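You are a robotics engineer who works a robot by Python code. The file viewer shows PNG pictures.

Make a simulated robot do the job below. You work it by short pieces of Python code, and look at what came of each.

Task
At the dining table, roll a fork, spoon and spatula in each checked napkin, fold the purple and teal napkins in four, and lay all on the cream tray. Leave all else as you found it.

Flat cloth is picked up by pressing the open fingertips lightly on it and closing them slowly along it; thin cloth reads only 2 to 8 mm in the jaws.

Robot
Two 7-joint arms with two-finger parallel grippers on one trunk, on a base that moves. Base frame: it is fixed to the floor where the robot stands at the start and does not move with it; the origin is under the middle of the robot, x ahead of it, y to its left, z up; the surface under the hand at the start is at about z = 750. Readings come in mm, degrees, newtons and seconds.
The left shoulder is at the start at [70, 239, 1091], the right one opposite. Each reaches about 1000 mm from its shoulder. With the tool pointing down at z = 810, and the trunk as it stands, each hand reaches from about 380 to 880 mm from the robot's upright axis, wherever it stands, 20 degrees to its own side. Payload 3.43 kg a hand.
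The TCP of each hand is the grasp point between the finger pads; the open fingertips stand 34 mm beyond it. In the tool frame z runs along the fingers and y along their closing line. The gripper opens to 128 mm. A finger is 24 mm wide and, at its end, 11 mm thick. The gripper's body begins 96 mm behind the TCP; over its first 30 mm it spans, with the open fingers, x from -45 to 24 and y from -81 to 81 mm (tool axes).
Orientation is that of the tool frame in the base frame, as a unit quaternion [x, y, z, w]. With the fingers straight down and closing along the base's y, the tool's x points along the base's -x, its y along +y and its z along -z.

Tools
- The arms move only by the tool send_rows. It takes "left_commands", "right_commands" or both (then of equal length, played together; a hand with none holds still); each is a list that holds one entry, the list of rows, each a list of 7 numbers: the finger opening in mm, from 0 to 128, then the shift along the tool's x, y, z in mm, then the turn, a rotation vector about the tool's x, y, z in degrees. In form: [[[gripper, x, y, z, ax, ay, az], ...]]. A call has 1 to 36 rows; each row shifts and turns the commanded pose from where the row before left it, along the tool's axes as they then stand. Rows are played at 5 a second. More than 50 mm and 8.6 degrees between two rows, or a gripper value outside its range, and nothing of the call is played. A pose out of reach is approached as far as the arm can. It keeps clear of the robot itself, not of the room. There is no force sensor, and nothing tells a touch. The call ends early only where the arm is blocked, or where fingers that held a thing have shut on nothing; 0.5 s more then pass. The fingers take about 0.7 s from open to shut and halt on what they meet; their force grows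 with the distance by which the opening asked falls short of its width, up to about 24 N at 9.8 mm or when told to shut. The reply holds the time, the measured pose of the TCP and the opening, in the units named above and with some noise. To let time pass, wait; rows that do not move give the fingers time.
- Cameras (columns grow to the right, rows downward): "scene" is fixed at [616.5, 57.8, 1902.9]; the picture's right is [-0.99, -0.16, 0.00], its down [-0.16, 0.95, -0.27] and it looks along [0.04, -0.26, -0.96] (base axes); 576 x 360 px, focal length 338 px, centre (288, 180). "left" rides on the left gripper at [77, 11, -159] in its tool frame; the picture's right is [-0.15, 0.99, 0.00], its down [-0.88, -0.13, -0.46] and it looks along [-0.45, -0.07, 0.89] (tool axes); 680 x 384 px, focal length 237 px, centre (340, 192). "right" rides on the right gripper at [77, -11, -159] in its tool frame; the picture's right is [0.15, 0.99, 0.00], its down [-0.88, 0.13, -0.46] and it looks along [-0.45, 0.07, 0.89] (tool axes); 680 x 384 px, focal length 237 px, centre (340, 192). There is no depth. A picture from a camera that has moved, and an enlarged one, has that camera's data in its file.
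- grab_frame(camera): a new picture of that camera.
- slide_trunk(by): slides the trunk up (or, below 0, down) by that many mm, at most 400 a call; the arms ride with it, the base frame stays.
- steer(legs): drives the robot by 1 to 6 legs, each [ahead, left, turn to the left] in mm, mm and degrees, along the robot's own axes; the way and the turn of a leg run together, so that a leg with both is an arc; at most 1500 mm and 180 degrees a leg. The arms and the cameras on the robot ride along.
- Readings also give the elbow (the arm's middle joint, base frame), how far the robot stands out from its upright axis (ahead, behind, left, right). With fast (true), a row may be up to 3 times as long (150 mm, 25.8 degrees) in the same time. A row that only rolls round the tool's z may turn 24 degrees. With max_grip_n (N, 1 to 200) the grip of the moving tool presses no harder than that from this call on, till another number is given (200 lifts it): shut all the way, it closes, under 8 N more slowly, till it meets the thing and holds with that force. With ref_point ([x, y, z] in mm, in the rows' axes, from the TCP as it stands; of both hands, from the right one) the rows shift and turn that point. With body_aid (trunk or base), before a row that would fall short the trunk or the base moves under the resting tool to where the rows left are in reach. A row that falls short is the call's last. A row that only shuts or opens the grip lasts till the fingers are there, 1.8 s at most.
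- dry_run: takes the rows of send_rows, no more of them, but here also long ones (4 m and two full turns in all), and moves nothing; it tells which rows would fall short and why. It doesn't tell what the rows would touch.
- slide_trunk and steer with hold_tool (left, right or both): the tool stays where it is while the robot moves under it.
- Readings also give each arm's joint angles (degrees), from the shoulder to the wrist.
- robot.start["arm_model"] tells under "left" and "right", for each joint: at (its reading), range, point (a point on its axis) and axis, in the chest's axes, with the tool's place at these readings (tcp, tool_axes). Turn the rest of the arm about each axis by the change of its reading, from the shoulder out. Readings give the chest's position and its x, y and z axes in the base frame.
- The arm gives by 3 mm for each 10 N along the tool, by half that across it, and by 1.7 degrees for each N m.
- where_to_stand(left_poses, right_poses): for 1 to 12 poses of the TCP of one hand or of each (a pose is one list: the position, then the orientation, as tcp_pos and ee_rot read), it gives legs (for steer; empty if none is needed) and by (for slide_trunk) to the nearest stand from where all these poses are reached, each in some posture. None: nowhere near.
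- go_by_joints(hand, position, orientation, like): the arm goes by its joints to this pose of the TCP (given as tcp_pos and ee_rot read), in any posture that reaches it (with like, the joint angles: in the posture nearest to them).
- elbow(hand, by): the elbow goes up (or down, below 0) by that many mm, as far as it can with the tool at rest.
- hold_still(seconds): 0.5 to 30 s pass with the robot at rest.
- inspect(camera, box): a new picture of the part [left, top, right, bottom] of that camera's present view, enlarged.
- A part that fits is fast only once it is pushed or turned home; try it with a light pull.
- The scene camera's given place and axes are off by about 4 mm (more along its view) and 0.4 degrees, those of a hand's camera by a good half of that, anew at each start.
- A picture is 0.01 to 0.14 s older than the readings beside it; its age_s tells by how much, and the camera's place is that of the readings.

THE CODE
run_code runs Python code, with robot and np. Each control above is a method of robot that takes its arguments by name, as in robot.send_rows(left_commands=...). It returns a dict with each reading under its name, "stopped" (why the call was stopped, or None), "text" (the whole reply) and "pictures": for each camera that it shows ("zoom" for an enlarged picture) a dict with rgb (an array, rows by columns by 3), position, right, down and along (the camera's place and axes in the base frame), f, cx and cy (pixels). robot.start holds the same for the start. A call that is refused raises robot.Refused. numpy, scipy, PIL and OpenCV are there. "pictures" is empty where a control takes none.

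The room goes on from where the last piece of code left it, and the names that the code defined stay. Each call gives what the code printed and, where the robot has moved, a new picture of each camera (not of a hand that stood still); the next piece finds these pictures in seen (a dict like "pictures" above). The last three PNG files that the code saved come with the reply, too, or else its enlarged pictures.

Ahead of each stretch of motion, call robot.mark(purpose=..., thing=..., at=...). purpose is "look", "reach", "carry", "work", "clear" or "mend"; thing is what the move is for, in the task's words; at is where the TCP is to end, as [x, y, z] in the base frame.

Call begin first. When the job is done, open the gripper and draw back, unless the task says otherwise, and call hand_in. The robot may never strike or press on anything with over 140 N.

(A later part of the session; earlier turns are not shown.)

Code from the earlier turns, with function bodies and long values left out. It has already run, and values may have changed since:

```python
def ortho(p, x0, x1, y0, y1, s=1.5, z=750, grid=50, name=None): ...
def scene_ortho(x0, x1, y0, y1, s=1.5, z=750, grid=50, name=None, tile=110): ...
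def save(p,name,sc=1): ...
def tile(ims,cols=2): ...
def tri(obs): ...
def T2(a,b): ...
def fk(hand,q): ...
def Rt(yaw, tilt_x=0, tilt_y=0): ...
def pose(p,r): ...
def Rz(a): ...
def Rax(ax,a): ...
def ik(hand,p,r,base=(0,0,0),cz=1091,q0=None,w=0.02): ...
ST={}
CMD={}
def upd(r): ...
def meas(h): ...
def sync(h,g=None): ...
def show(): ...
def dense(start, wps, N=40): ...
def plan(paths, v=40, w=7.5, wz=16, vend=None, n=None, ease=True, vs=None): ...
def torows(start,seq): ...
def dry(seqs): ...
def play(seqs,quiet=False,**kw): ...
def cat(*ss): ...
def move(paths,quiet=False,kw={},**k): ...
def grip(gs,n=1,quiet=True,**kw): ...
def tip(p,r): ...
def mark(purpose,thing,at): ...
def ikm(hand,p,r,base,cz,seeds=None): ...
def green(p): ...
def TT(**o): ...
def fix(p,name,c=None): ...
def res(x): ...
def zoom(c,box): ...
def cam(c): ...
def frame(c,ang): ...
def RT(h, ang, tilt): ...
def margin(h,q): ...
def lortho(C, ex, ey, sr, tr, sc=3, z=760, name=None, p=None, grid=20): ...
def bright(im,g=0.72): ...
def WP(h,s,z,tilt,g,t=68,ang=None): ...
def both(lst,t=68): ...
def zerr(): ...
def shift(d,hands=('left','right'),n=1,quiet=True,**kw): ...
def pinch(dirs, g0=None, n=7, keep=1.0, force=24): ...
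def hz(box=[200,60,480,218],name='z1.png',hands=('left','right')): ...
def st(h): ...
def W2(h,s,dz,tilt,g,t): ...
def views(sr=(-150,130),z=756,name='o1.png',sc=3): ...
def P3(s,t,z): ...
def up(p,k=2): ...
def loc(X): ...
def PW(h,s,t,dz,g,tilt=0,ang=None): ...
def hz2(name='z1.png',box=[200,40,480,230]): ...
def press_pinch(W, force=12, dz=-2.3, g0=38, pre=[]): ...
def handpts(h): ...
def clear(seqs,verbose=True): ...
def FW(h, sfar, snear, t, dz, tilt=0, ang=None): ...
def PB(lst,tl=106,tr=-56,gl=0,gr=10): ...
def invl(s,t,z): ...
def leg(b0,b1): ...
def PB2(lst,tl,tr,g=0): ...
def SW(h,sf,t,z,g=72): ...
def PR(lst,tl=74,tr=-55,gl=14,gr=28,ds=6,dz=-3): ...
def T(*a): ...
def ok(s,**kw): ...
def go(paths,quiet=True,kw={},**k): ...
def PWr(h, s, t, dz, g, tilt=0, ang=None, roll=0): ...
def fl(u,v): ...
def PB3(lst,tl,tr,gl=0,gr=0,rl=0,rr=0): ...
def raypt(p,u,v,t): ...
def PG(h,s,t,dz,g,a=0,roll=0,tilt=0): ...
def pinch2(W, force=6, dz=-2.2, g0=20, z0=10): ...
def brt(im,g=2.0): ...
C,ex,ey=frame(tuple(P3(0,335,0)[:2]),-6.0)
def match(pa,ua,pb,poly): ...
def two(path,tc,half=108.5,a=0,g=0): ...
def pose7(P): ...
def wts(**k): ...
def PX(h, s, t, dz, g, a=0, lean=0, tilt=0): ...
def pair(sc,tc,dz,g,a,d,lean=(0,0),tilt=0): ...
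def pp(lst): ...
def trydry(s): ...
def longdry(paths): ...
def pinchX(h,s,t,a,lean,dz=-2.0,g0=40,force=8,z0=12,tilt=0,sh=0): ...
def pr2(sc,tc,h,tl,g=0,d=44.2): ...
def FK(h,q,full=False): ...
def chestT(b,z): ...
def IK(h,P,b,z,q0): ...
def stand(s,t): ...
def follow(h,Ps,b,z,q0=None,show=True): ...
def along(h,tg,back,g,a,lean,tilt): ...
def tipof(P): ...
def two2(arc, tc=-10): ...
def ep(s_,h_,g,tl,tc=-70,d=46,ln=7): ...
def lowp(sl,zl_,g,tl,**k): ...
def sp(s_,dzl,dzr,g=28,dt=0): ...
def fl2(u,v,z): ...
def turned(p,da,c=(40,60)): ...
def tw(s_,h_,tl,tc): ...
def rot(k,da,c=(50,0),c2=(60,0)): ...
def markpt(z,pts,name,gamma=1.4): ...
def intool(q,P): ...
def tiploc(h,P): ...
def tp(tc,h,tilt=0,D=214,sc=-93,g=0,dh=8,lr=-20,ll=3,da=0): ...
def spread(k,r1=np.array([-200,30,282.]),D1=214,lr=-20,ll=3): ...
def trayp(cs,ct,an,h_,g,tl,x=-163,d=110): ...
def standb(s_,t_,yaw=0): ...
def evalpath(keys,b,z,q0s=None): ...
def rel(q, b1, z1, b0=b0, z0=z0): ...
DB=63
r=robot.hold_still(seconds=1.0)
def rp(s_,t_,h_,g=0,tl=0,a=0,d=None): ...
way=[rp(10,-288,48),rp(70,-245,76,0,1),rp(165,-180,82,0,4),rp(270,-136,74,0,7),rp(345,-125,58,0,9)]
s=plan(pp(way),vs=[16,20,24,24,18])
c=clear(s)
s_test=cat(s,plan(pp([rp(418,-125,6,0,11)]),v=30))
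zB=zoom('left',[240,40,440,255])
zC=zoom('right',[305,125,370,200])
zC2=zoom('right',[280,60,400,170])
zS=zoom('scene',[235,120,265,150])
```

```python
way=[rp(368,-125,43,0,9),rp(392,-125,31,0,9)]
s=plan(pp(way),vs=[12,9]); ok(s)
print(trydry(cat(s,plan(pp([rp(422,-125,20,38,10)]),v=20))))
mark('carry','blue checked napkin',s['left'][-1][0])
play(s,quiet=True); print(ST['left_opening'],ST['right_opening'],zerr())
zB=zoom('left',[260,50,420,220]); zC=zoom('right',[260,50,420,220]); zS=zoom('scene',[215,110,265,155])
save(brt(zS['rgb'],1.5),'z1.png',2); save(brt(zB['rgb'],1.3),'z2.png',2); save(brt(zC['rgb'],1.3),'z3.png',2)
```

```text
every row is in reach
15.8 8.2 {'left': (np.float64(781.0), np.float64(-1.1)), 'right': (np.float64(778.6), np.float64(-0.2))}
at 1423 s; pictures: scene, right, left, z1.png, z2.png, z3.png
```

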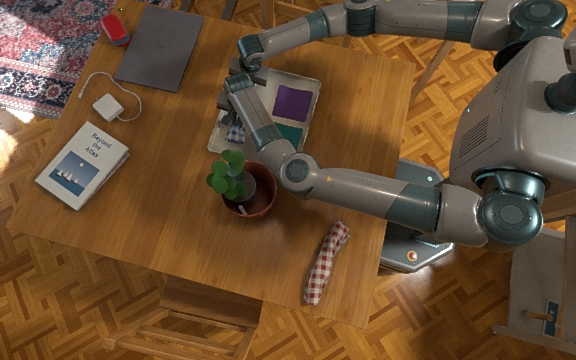

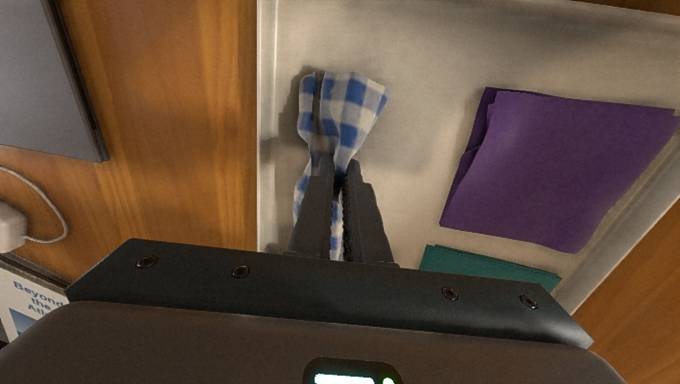

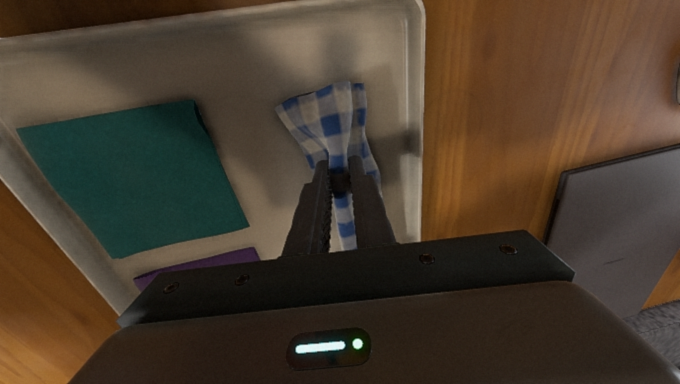

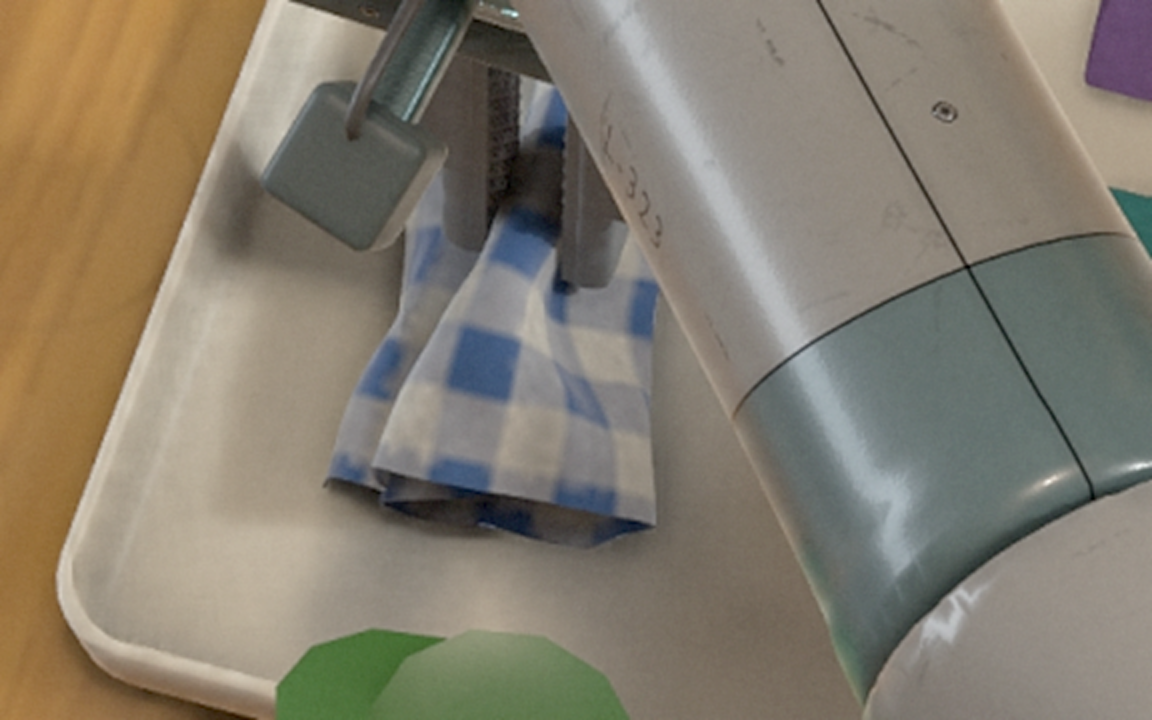

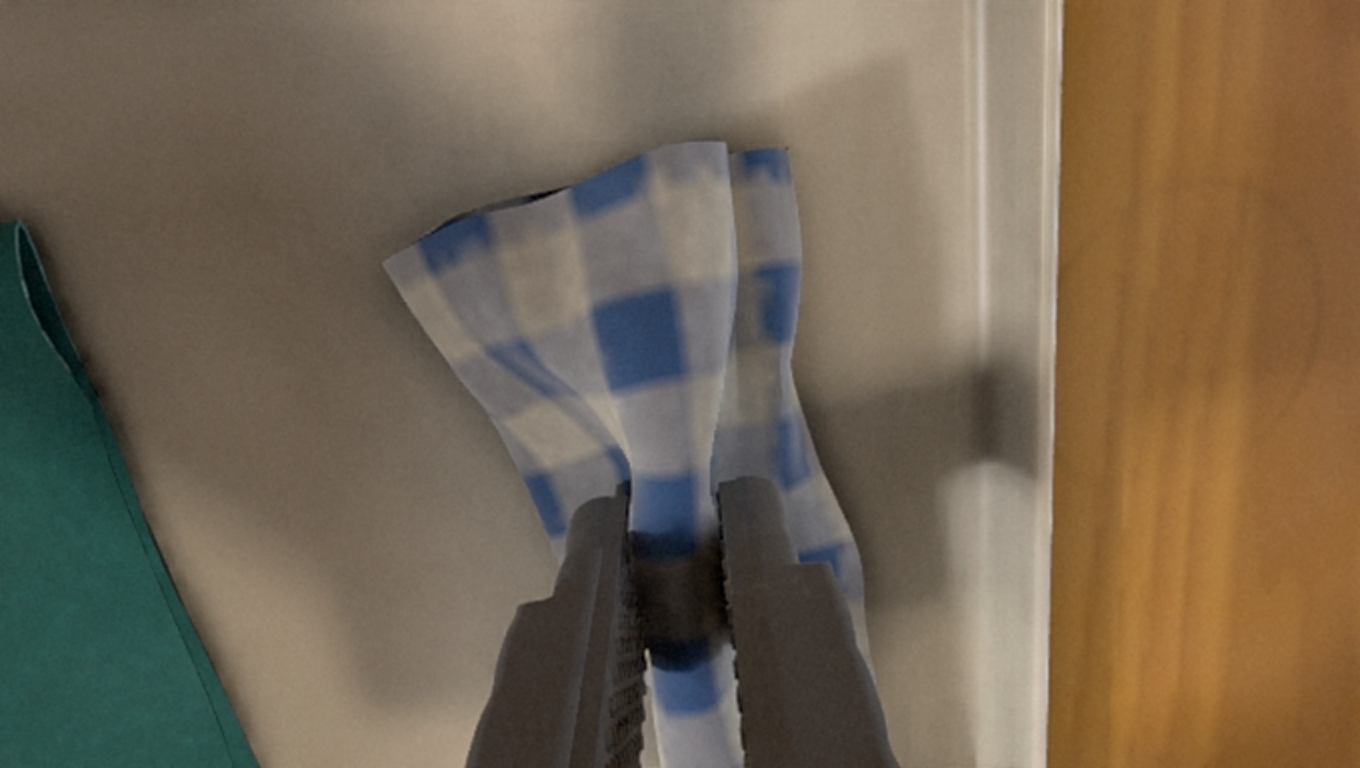

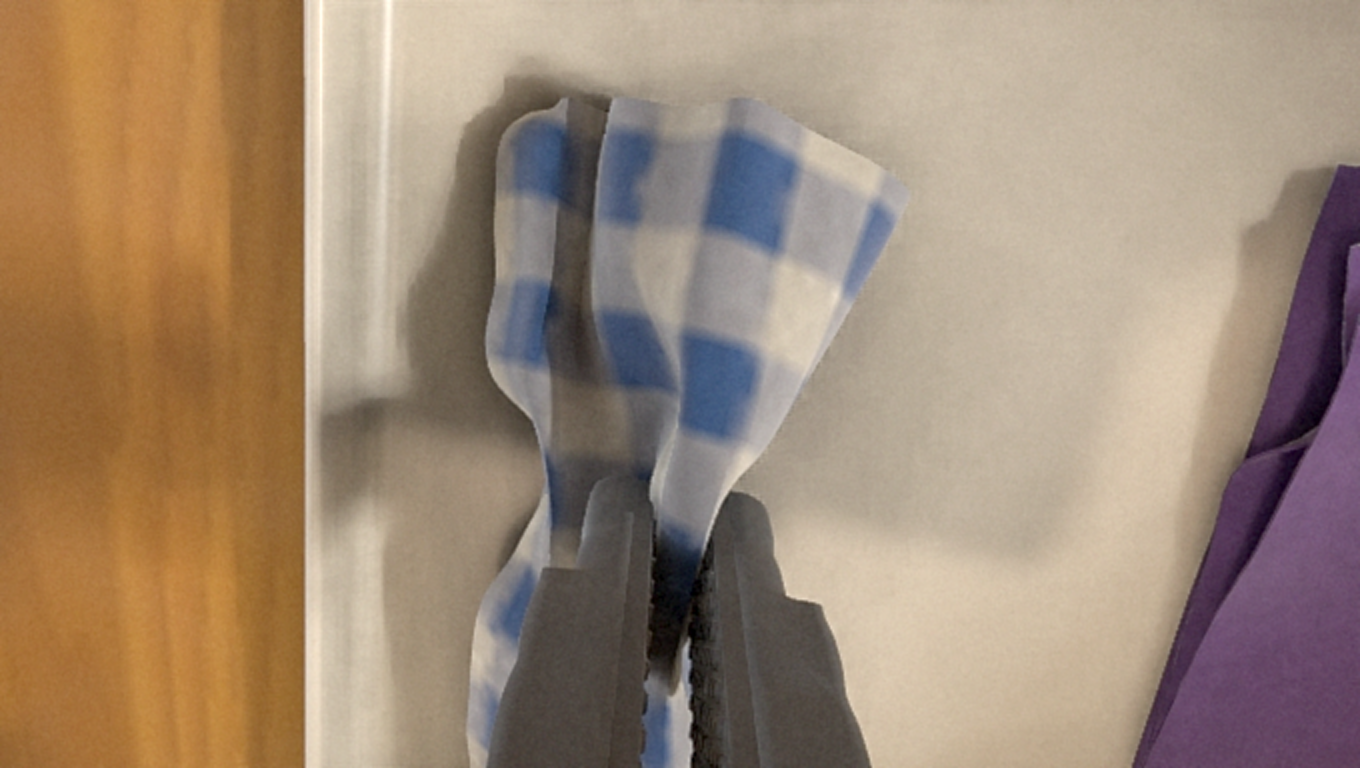

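```python
z0_=zoom('right',[305,125,370,200])
s=plan(pp([rp(412,-125,27,0,10)]),v=7); ok(s)
mark('carry','blue checked napkin',s['left'][-1][0])
play(s,quiet=True); print(ST['left_opening'],ST['right_opening'],zerr())
z1_=zoom('right',[305,125,370,200]); save(tile([brt(z0_['rgb'],1.9),brt(z1_['rgb'],1.9)]),'z0.png')
zB=zoom('left',[260,50,420,220]); zC=zoom('right',[260,50,420,220]); zS=zoom('scene',[212,110,262,155])
save(brt(zS['rgb'],1.5),'z1.png',2); save(tile([brt(zB['rgb'],1.3),brt(zC['rgb'],1.3)]),'z2.png')
```

```text
15.2 8.2 {'left': (np.float64(778.3), np.float64(0.3)), 'right': (np.float64(777.1), np.float64(2.4))}
at 1428 s; pictures: scene, right, left, z0.png, z1.png, z2.png
```

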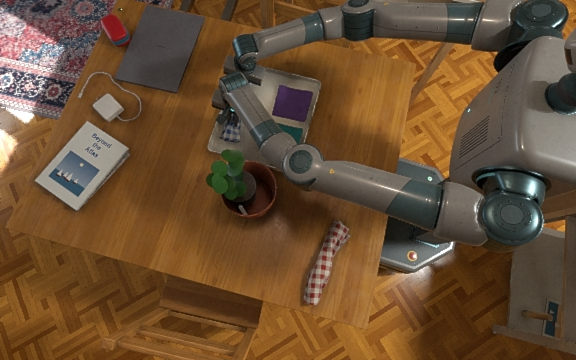

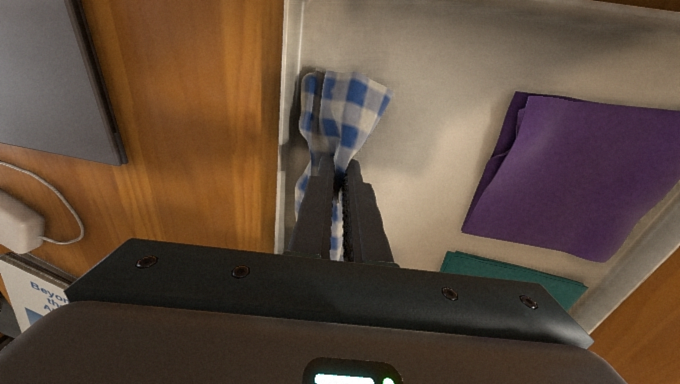

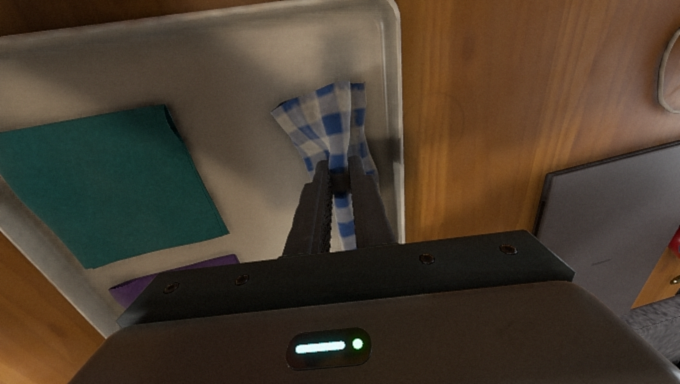

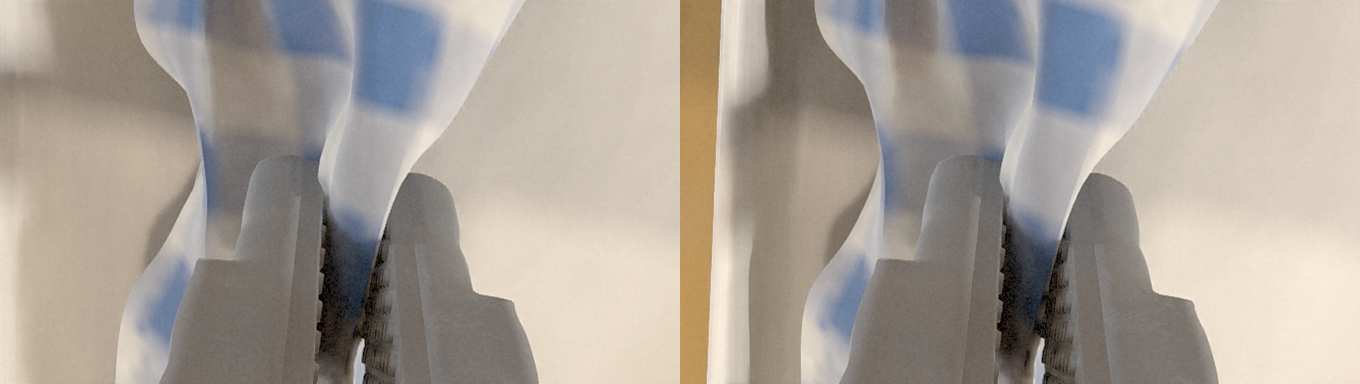

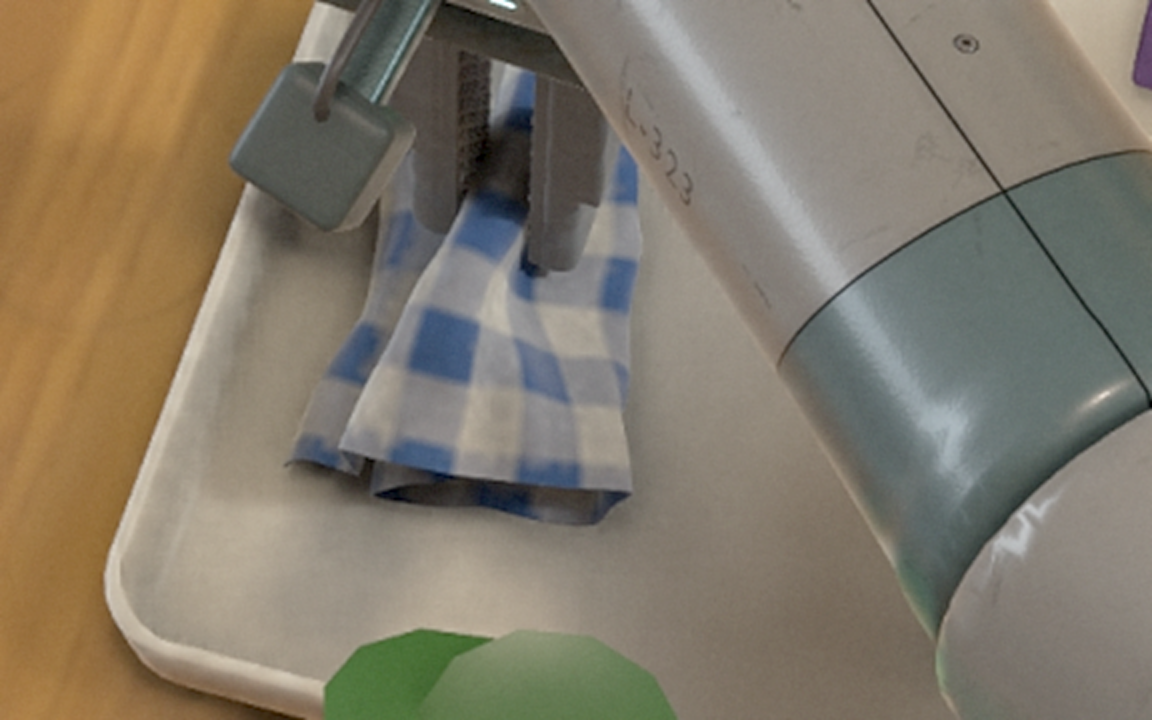

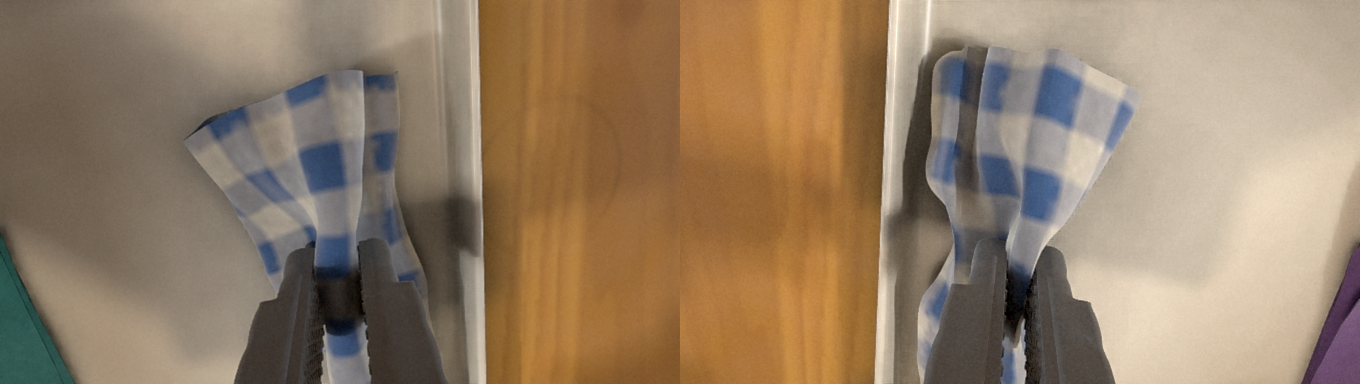

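```python
s=cat(plan(pp([rp(413,-125,29,22,10)]),n=2),plan(pp([rp(413,-125,31,44,10)]),n=3)); ok(s)
mark('clear','blue checked napkin',s['left'][-1][0])
play(s,quiet=True); print(ST['left_opening'],ST['right_opening'],zerr())
zB=zoom('left',[260,50,420,220]); zC=zoom('right',[260,50,420,220]); save(tile([brt(zB['rgb'],1.3),brt(zC['rgb'],1.3)]),'z0.png')
s=plan(pp([rp(405,-125,62,48,10),rp(385,-122,100,60,9)]),vs=[14,25]); ok(s)
play(s,quiet=True,max_grip_n=200)
zB=zoom('left',[260,60,440,255]); zC=zoom('right',[240,60,420,262])
save(brt(zB['rgb'],1.3),'z2.png',2); save(brt(zC['rgb'],1.3),'z3.png',2)
```

```text
43.9 44.6 {'left': (np.float64(780.0), np.float64(-2.0)), 'right': (np.float64(778.7), np.float64(0.0))}
at 1437 s; pictures: scene, right, left, z0.png, z2.png, z3.png
```

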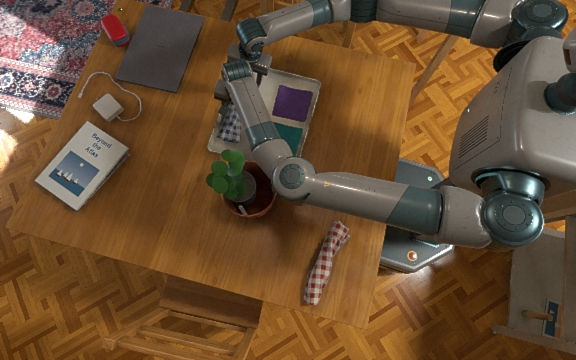

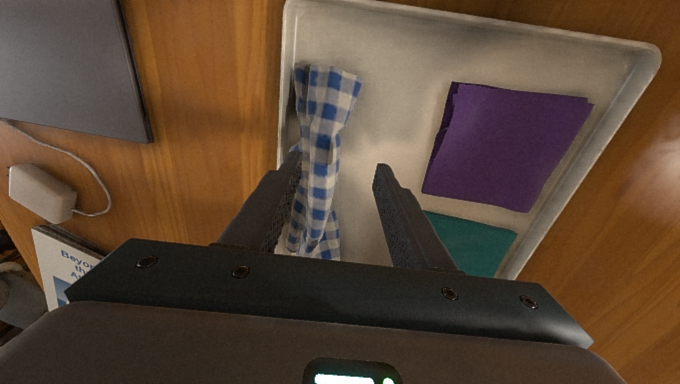

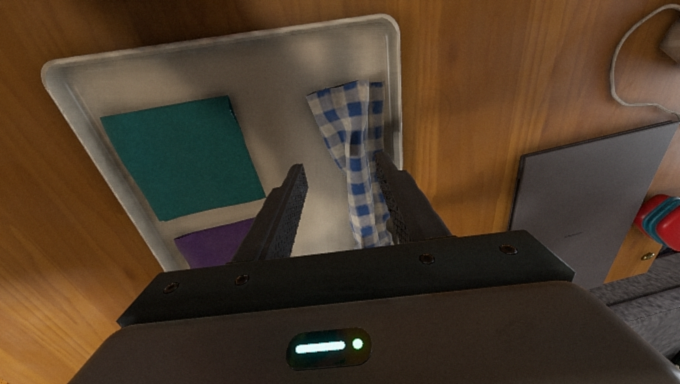

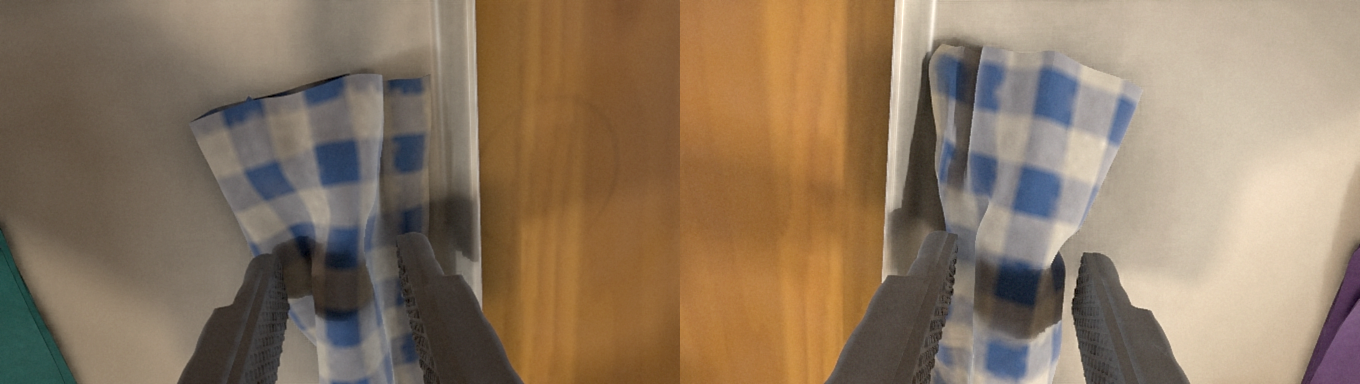

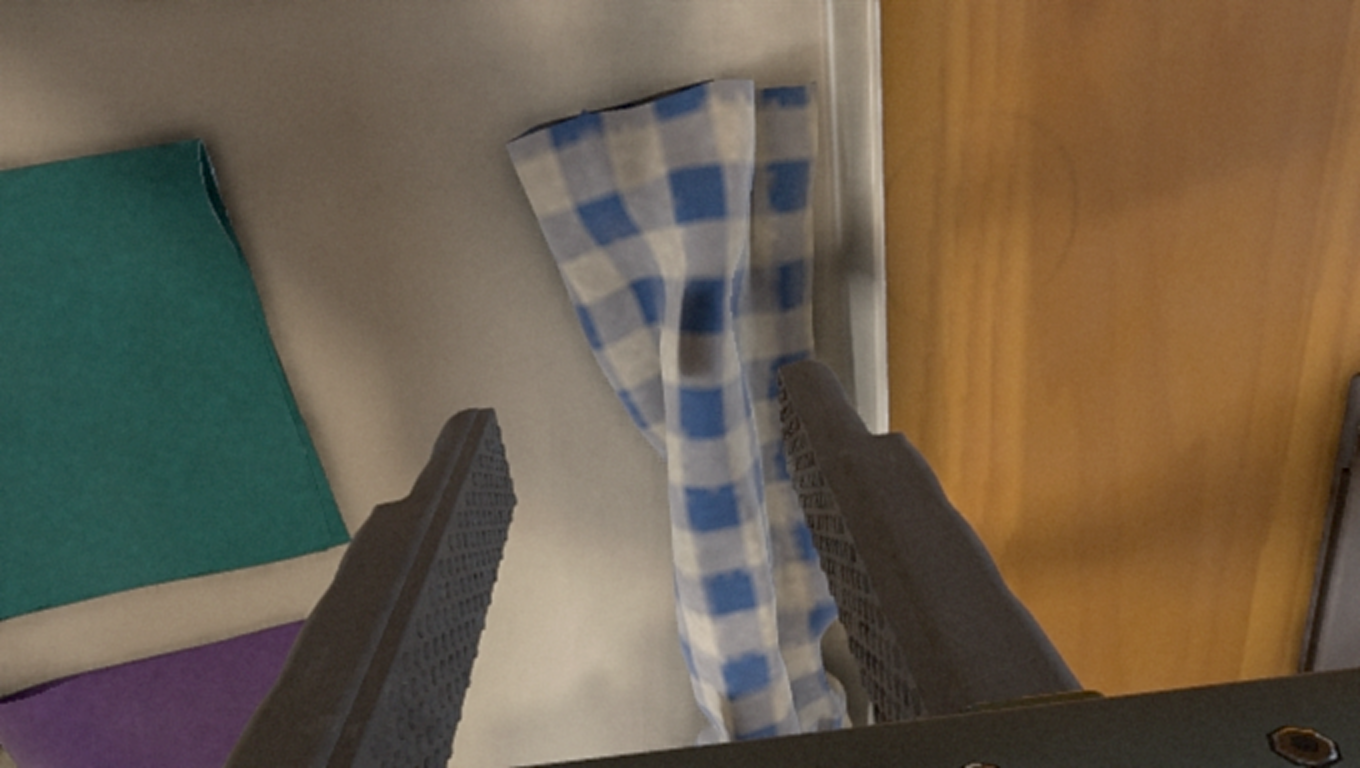

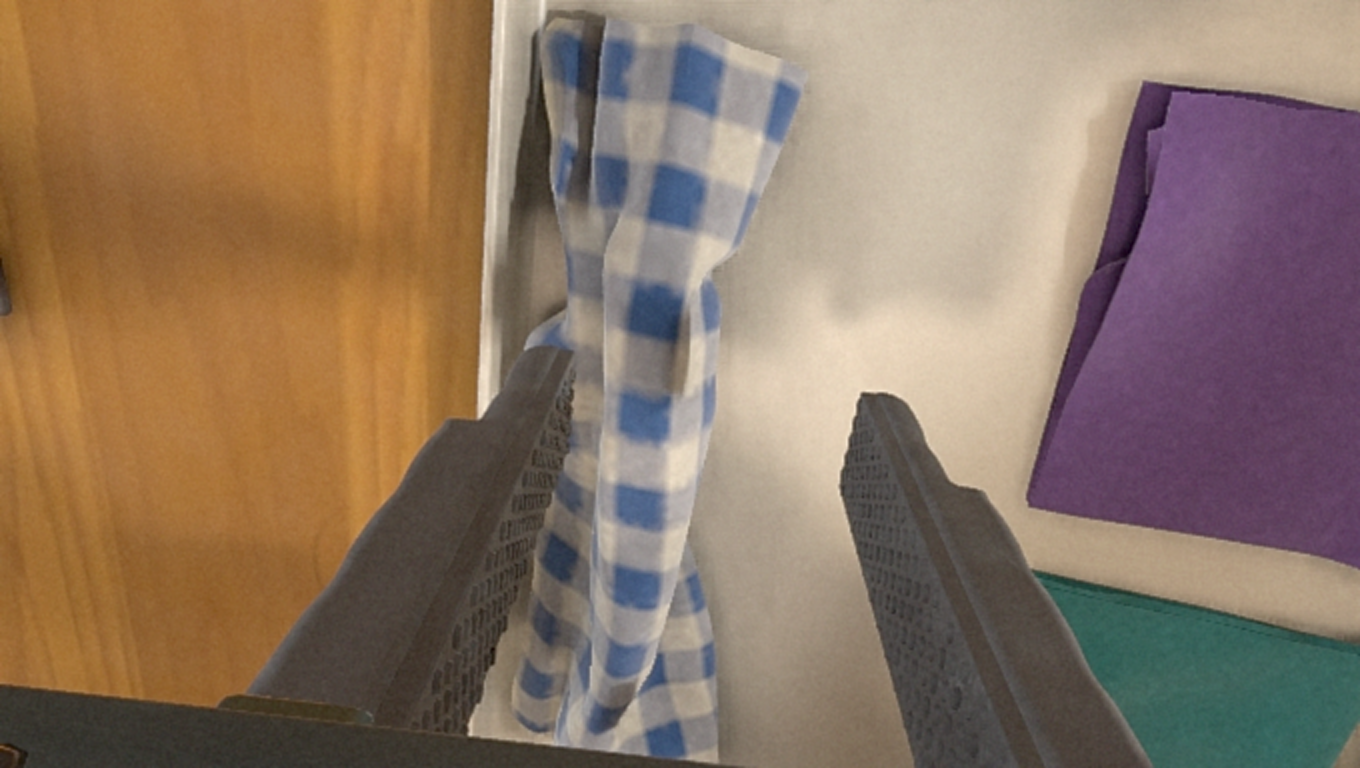

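```python
lortho(C,ex,ey,(-120,70),(160,500),3.5,762,name='o1.png')
def rpair(sc_,tc_,h_,g,a,tl=0,d=81): return pair(sc_,tc_,h_,g,a,d,(0,0),tl)
keysR=[rpair(100,-60,130,60,0),rpair(-10,200,110,60,-5),rpair(-30,352,60,64,-8.7),rpair(-30,352,1,10,-8.7),rpair(-10,300,50,10,-8),rpair(30,50,70,10,-3),rpair(130,-105,80,10,0),rpair(335,-105,10,10,0,5)]
for sb,tb,yaw in [(-390,-45,-3),(-390,30,0),(-390,30,10),(-420,60,0),(-420,60,10),(-450,100,0),(-450,100,-8)]:
    for z in (1160,1230):
        w,o=evalpath(keysR,standb(sb,tb,yaw),z); 
        print(sb,tb,yaw,z,round(w),o['left'][0].round(),o['right'][0].round(),round(np.hypot(sb+188,tb-368)))
```

```text
-390 -45 -3 1160 60 [ 0. 10.  0.  0.  0.  0.  0.  0.] [ 0.  0. 60. 55. 16.  0.  0.  0.] 460
-390 -45 -3 1230 54 [0. 0. 0. 0. 0. 0. 0. 0.] [ 0.  0. 54. 49. 10.  0.  0.  0.] 460
-390 30 0 1160 10 [ 0. 10.  0.  0.  0.  0.  0.  0.] [0. 0. 0. 0. 0. 0. 0. 0.] 394
-390 30 0 1230 0 [0. 0. 0. 0. 0. 0. 0. 0.] [0. 0. 0. 0. 0. 0. 0. 0.] 394
-390 30 10 1160 0 [0. 0. 0. 0. 0. 0. 0. 0.] [0. 0. 0. 0. 0. 0. 0. 0.] 394
-390 30 10 1230 5 [0. 0. 0. 0. 0. 0. 0. 5.] [0. 0. 0. 0. 0. 0. 0. 0.] 394
-420 60 0 1160 0 [0. 0. 0. 0. 0. 0. 0. 0.] [0. 0. 0. 0. 0. 0. 0. 0.] 386
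-420 60 0 1230 0 [0. 0. 0. 0. 0. 0. 0. 0.] [0. 0. 0. 0. 0. 0. 0. 0.] 386
-420 60 10 1160 28 [ 0.  0.  0.  0.  0.  0.  0. 28.] [0. 0. 0. 0. 0. 0. 0. 0.] 386
-420 60 10 1230 38 [ 0.  0.  0.  0.  0.  0.  0. 38.] [0. 0. 0. 0. 0. 0. 0. 0.] 386
-450 100 0 1160 19 [ 0.  0.  0.  0.  0.  0.  0. 19.] [0. 0. 0. 0. 0. 0. 0. 0.] 375
-450 100 0 1230 30 [ 0.  0.  0.  0.  0.  0.  0. 30.] [0. 0. 0. 0. 0. 0. 0. 0.] 375
-450 100 -8 1160 0 [0. 0. 0. 0. 0. 0. 0. 0.] [0. 0. 0. 0. 0. 0. 0. 0.] 375
-450 100 -8 1230 2 [0. 0. 0. 0. 0. 0. 0. 2.] [0. 0. 0. 0. 0. 0. 0. 0.] 375
at 1437 s; pictures: o1.png
```

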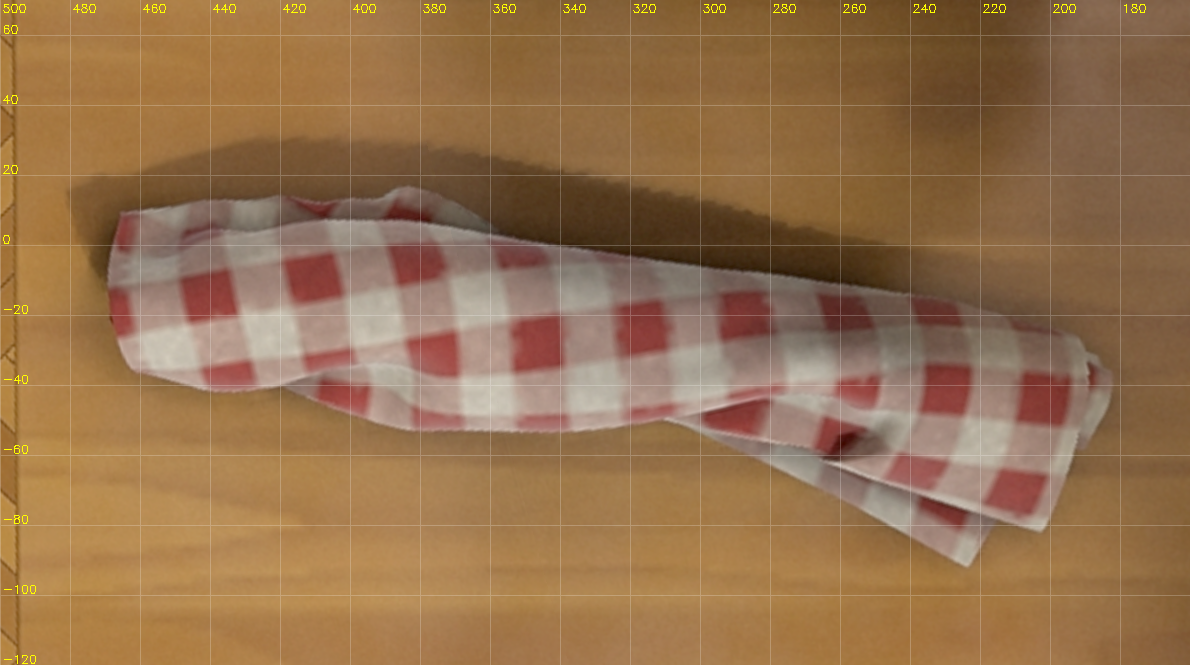

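```python
b0=ST['robot x, y, heading']; z0=ST['chest position'][2]
bR=standb(-415,55,0)
q=rel(rpair(-25,347,85,70,-8.7,d=78),bR,z0,b0,z0); print(loc(tipof(q['left'])),loc(tipof(q['right'])))
way=[rp(250,-118,125,62,6),rp(110,-60,130,64,2,d=68),rpair(30,100,112,68,-6,d=74),q]
s=plan(pp(way),v=48); print(len(s['left'])); ok(s); c=clear(s); assert c['left']['pot']>25 and c['left']['leaves']>25
mark('reach','red checked napkin',PX('left',-13,424,85,70)[0])
play(s,quiet=True)
r=robot.steer(legs=[leg(ST['robot x, y, heading'],bR)]); upd(r); print(r['stopped'],ST['robot x, y, heading'],bR); sync('left',70); sync('right',70)
print(loc(tipof(CMD['left'])),loc(tipof(CMD['right'])))
pl=cam('left'); pr=cam('right')
a=lortho(C,ex,ey,(-120,60),(330,500),3.5,762,p=pl); b=lortho(C,ex,ey,(-120,60),(160,350),3.5,762,p=pr); save(tile([a,b]),'o1.png')
hz2('z1.png',[240,50,440,250])
zS=zoom('scene',[200,55,330,180]); save(brt(zS['rgb'],1.3),'z2.png',2)
```

```text
[ 25.1 299.8  86.5] [ -6.2 147.   83.2]
14
{'left': {'pot': 94, 'leaves': 57, 'body_z': 216}, 'right': {'pot': 133, 'leaves': 171, 'body_z': 213}}
None [88.2, -232.6, -6.0] [np.float64(89.24857102308673), np.float64(-232.36810475956065), -6.0]
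[-15.6 423.9  85.7] [-38.4 270.   82.6]
at 1443 s; pictures: scene, right, left, o1.png, z1.png, z2.png
```

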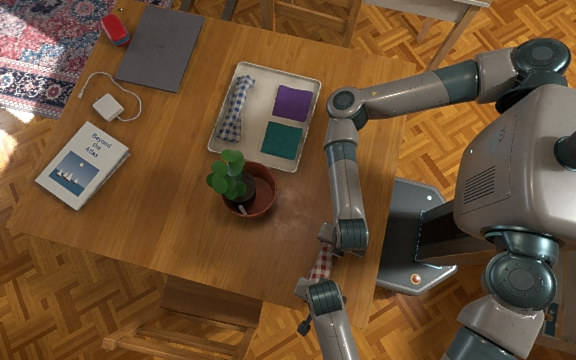

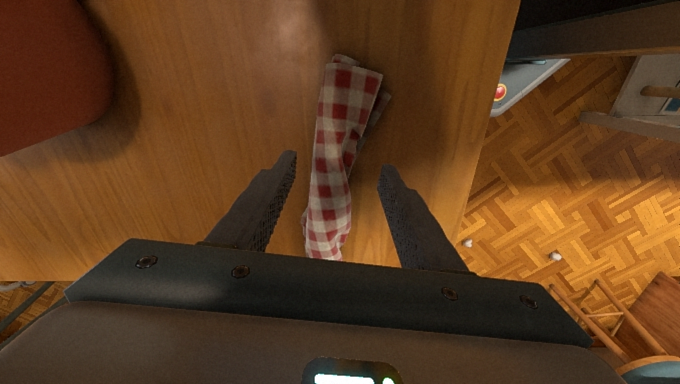

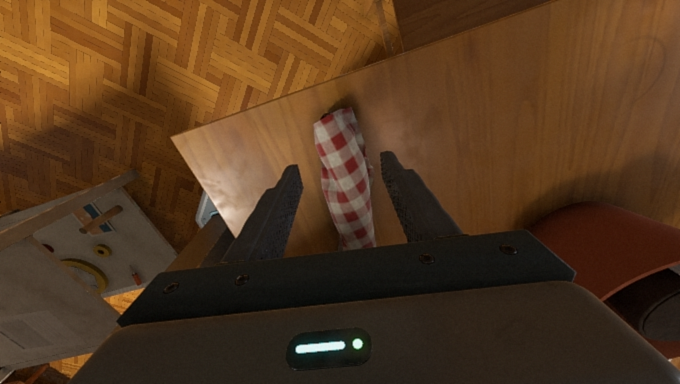

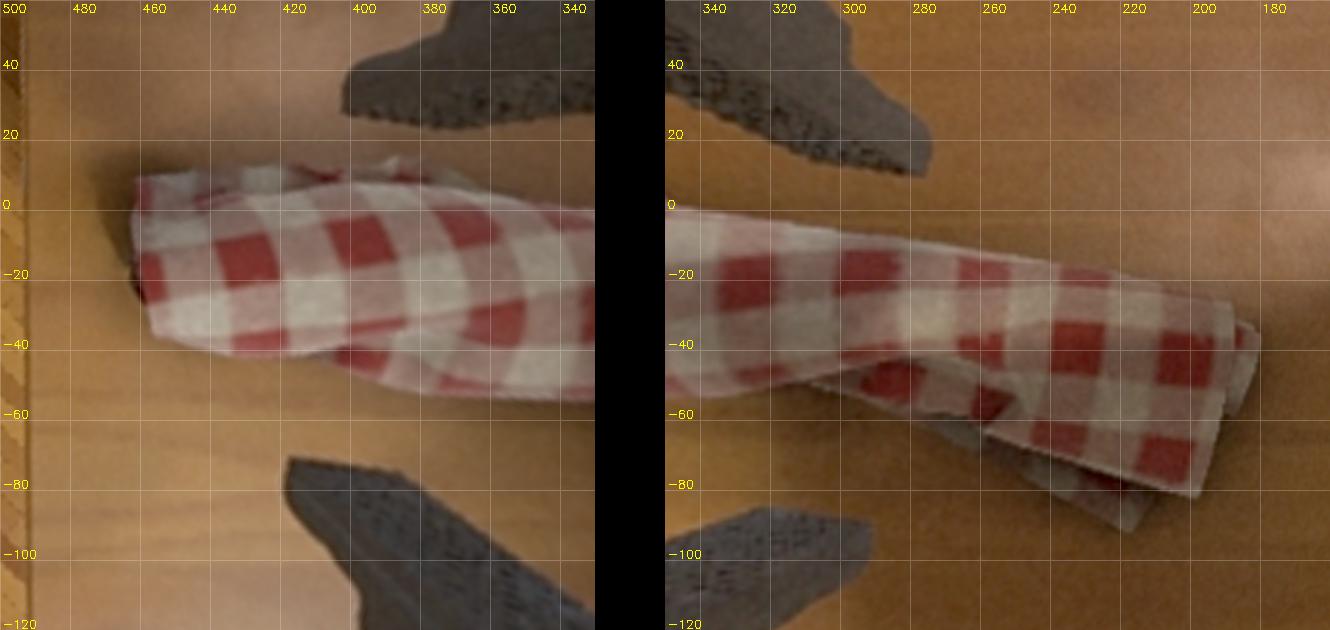

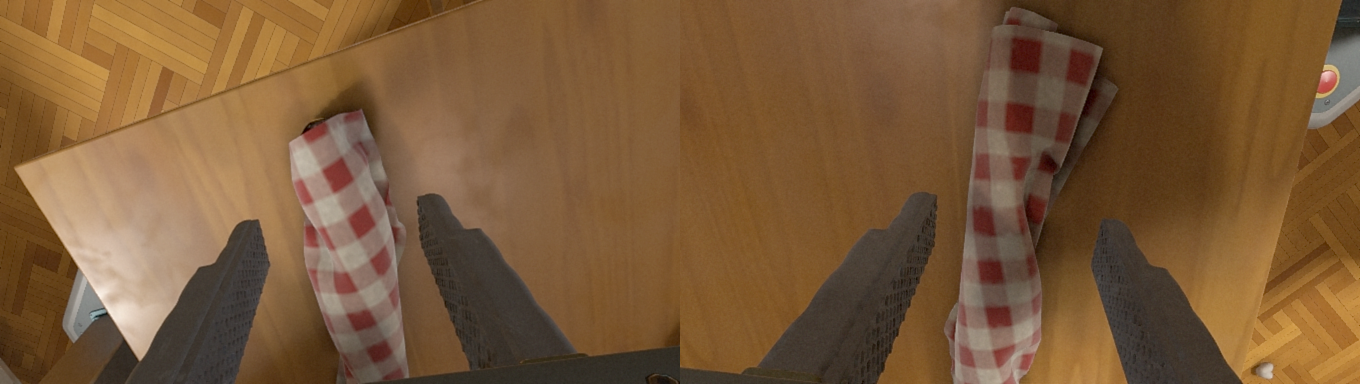

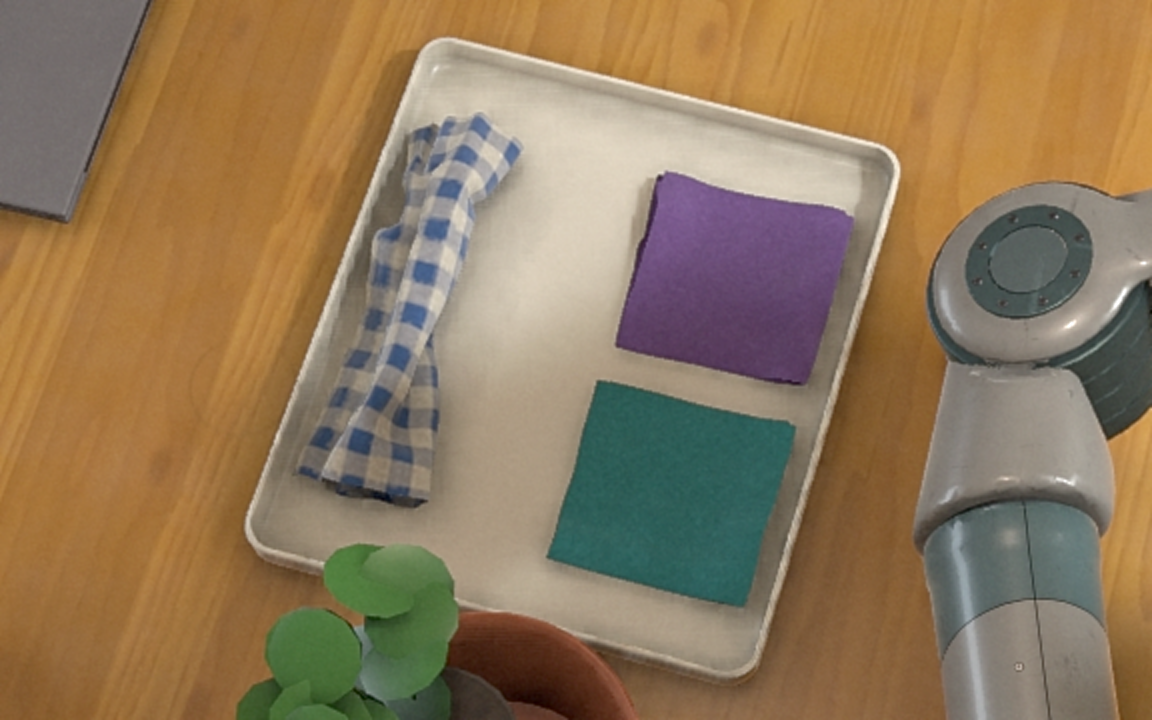

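```python
RS,RT,RA,RD=-26.5,346,-8.7,78
s=plan(pp([rpair(RS,RT,35,72,RA,d=RD),rpair(RS,RT,8,72,RA,d=RD),rpair(RS,RT,3,72,RA,d=RD)]),vs=[25,12,4]); ok(s)
mark('reach','red checked napkin',s['left'][-1][0])
play(s,quiet=True); print(zerr())
zB=zoom('left',[240,70,440,220]); zC=zoom('right',[240,50,440,220])
save(brt(zB['rgb'],1.4),'z2.png',2); save(brt(zC['rgb'],1.4),'z3.png',2)
```

```text
Traceback (most recent call last):
  File "code320", line 8, in pair
    return {'left':PX('left',*(c+d*u),dz[0],g[0],a,lean[0],tilt),'right':PX('right',*(c-d*u),dz[1],g[1],a,lean[1],tilt)}
                   ~~^^^^^^^^^^^^^^^^^^^^^^^^^^^^^^^^^^^^^^^^^^^
  File "code320", line 3, in PX
    Rr=Rz(a)*PG(h,0,0,0,g,0,lean if h=='right' else -lean,tilt)[1]
             ~~^^^^^^^^^^^^^^^^^^^^^^^^^^^^^^^^^^^^^^^^^^^^^^^^
  File "code235", line 2, in PG
    p,Rr,g=PWr(h,s,t,dz,g,0,ANG+a,roll); Rr=Rax(ey,-tilt)*Rr
           ~~~^^^^^^^^^^^^^^^^^^^^^^^^^
  File "code158", line 4, in PWr
    Rr=Rax([np.cos(a),np.sin(a),0],roll)*RT(h,ANG if ang is None else ang,tilt)
                                         ~~^^^^^^^^^^^^^^^^^^^^^^^^^^^^^^^^^^^^
TypeError: 'int' object is not callable
at 1443 s; pictures: none, as the robot has not moved
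```

```python
def RT(h,ang,tilt):
    a=np.radians(ang); ey=[-np.sin(a),np.cos(a),0]
    return Rax(ey,-tilt)*Rt(90+ang if h=='left' else 270+ang)
r_s,r_t,r_a,r_d=-26.5,346,-8.7,78
q=rpair(-25,347,85,70,-8.7,d=78)
for h in q: 
    e_=np.degrees((q[h][1].inv()*CMD[h][1]).magnitude()); print(h,(q[h][0]-CMD[h][0]).round(1),round(e_,2)); assert e_<2
s=plan(pp([rpair(r_s,r_t,35,72,r_a,d=r_d),rpair(r_s,r_t,8,72,r_a,d=r_d),rpair(r_s,r_t,3,72,r_a,d=r_d)]),vs=[25,12,4]); ok(s)
mark('reach','red checked napkin',s['left'][-1][0])
play(s,quiet=True); print(zerr())
zB=zoom('left',[240,70,440,220]); zC=zoom('right',[240,50,440,220])
save(brt(zB['rgb'],1.4),'z2.png',2); save(brt(zC['rgb'],1.4),'z3.png',2)
```

```text
left [ 2.2 -0.2  0.8] 0.34
right [ 1.4 -0.3  0.6] 0.23
{'left': (np.float64(754.4), np.float64(-0.1)), 'right': (np.float64(751.0), np.float64(-0.2))}
at 1445 s; pictures: scene, right, left, z2.png, z3.png
```

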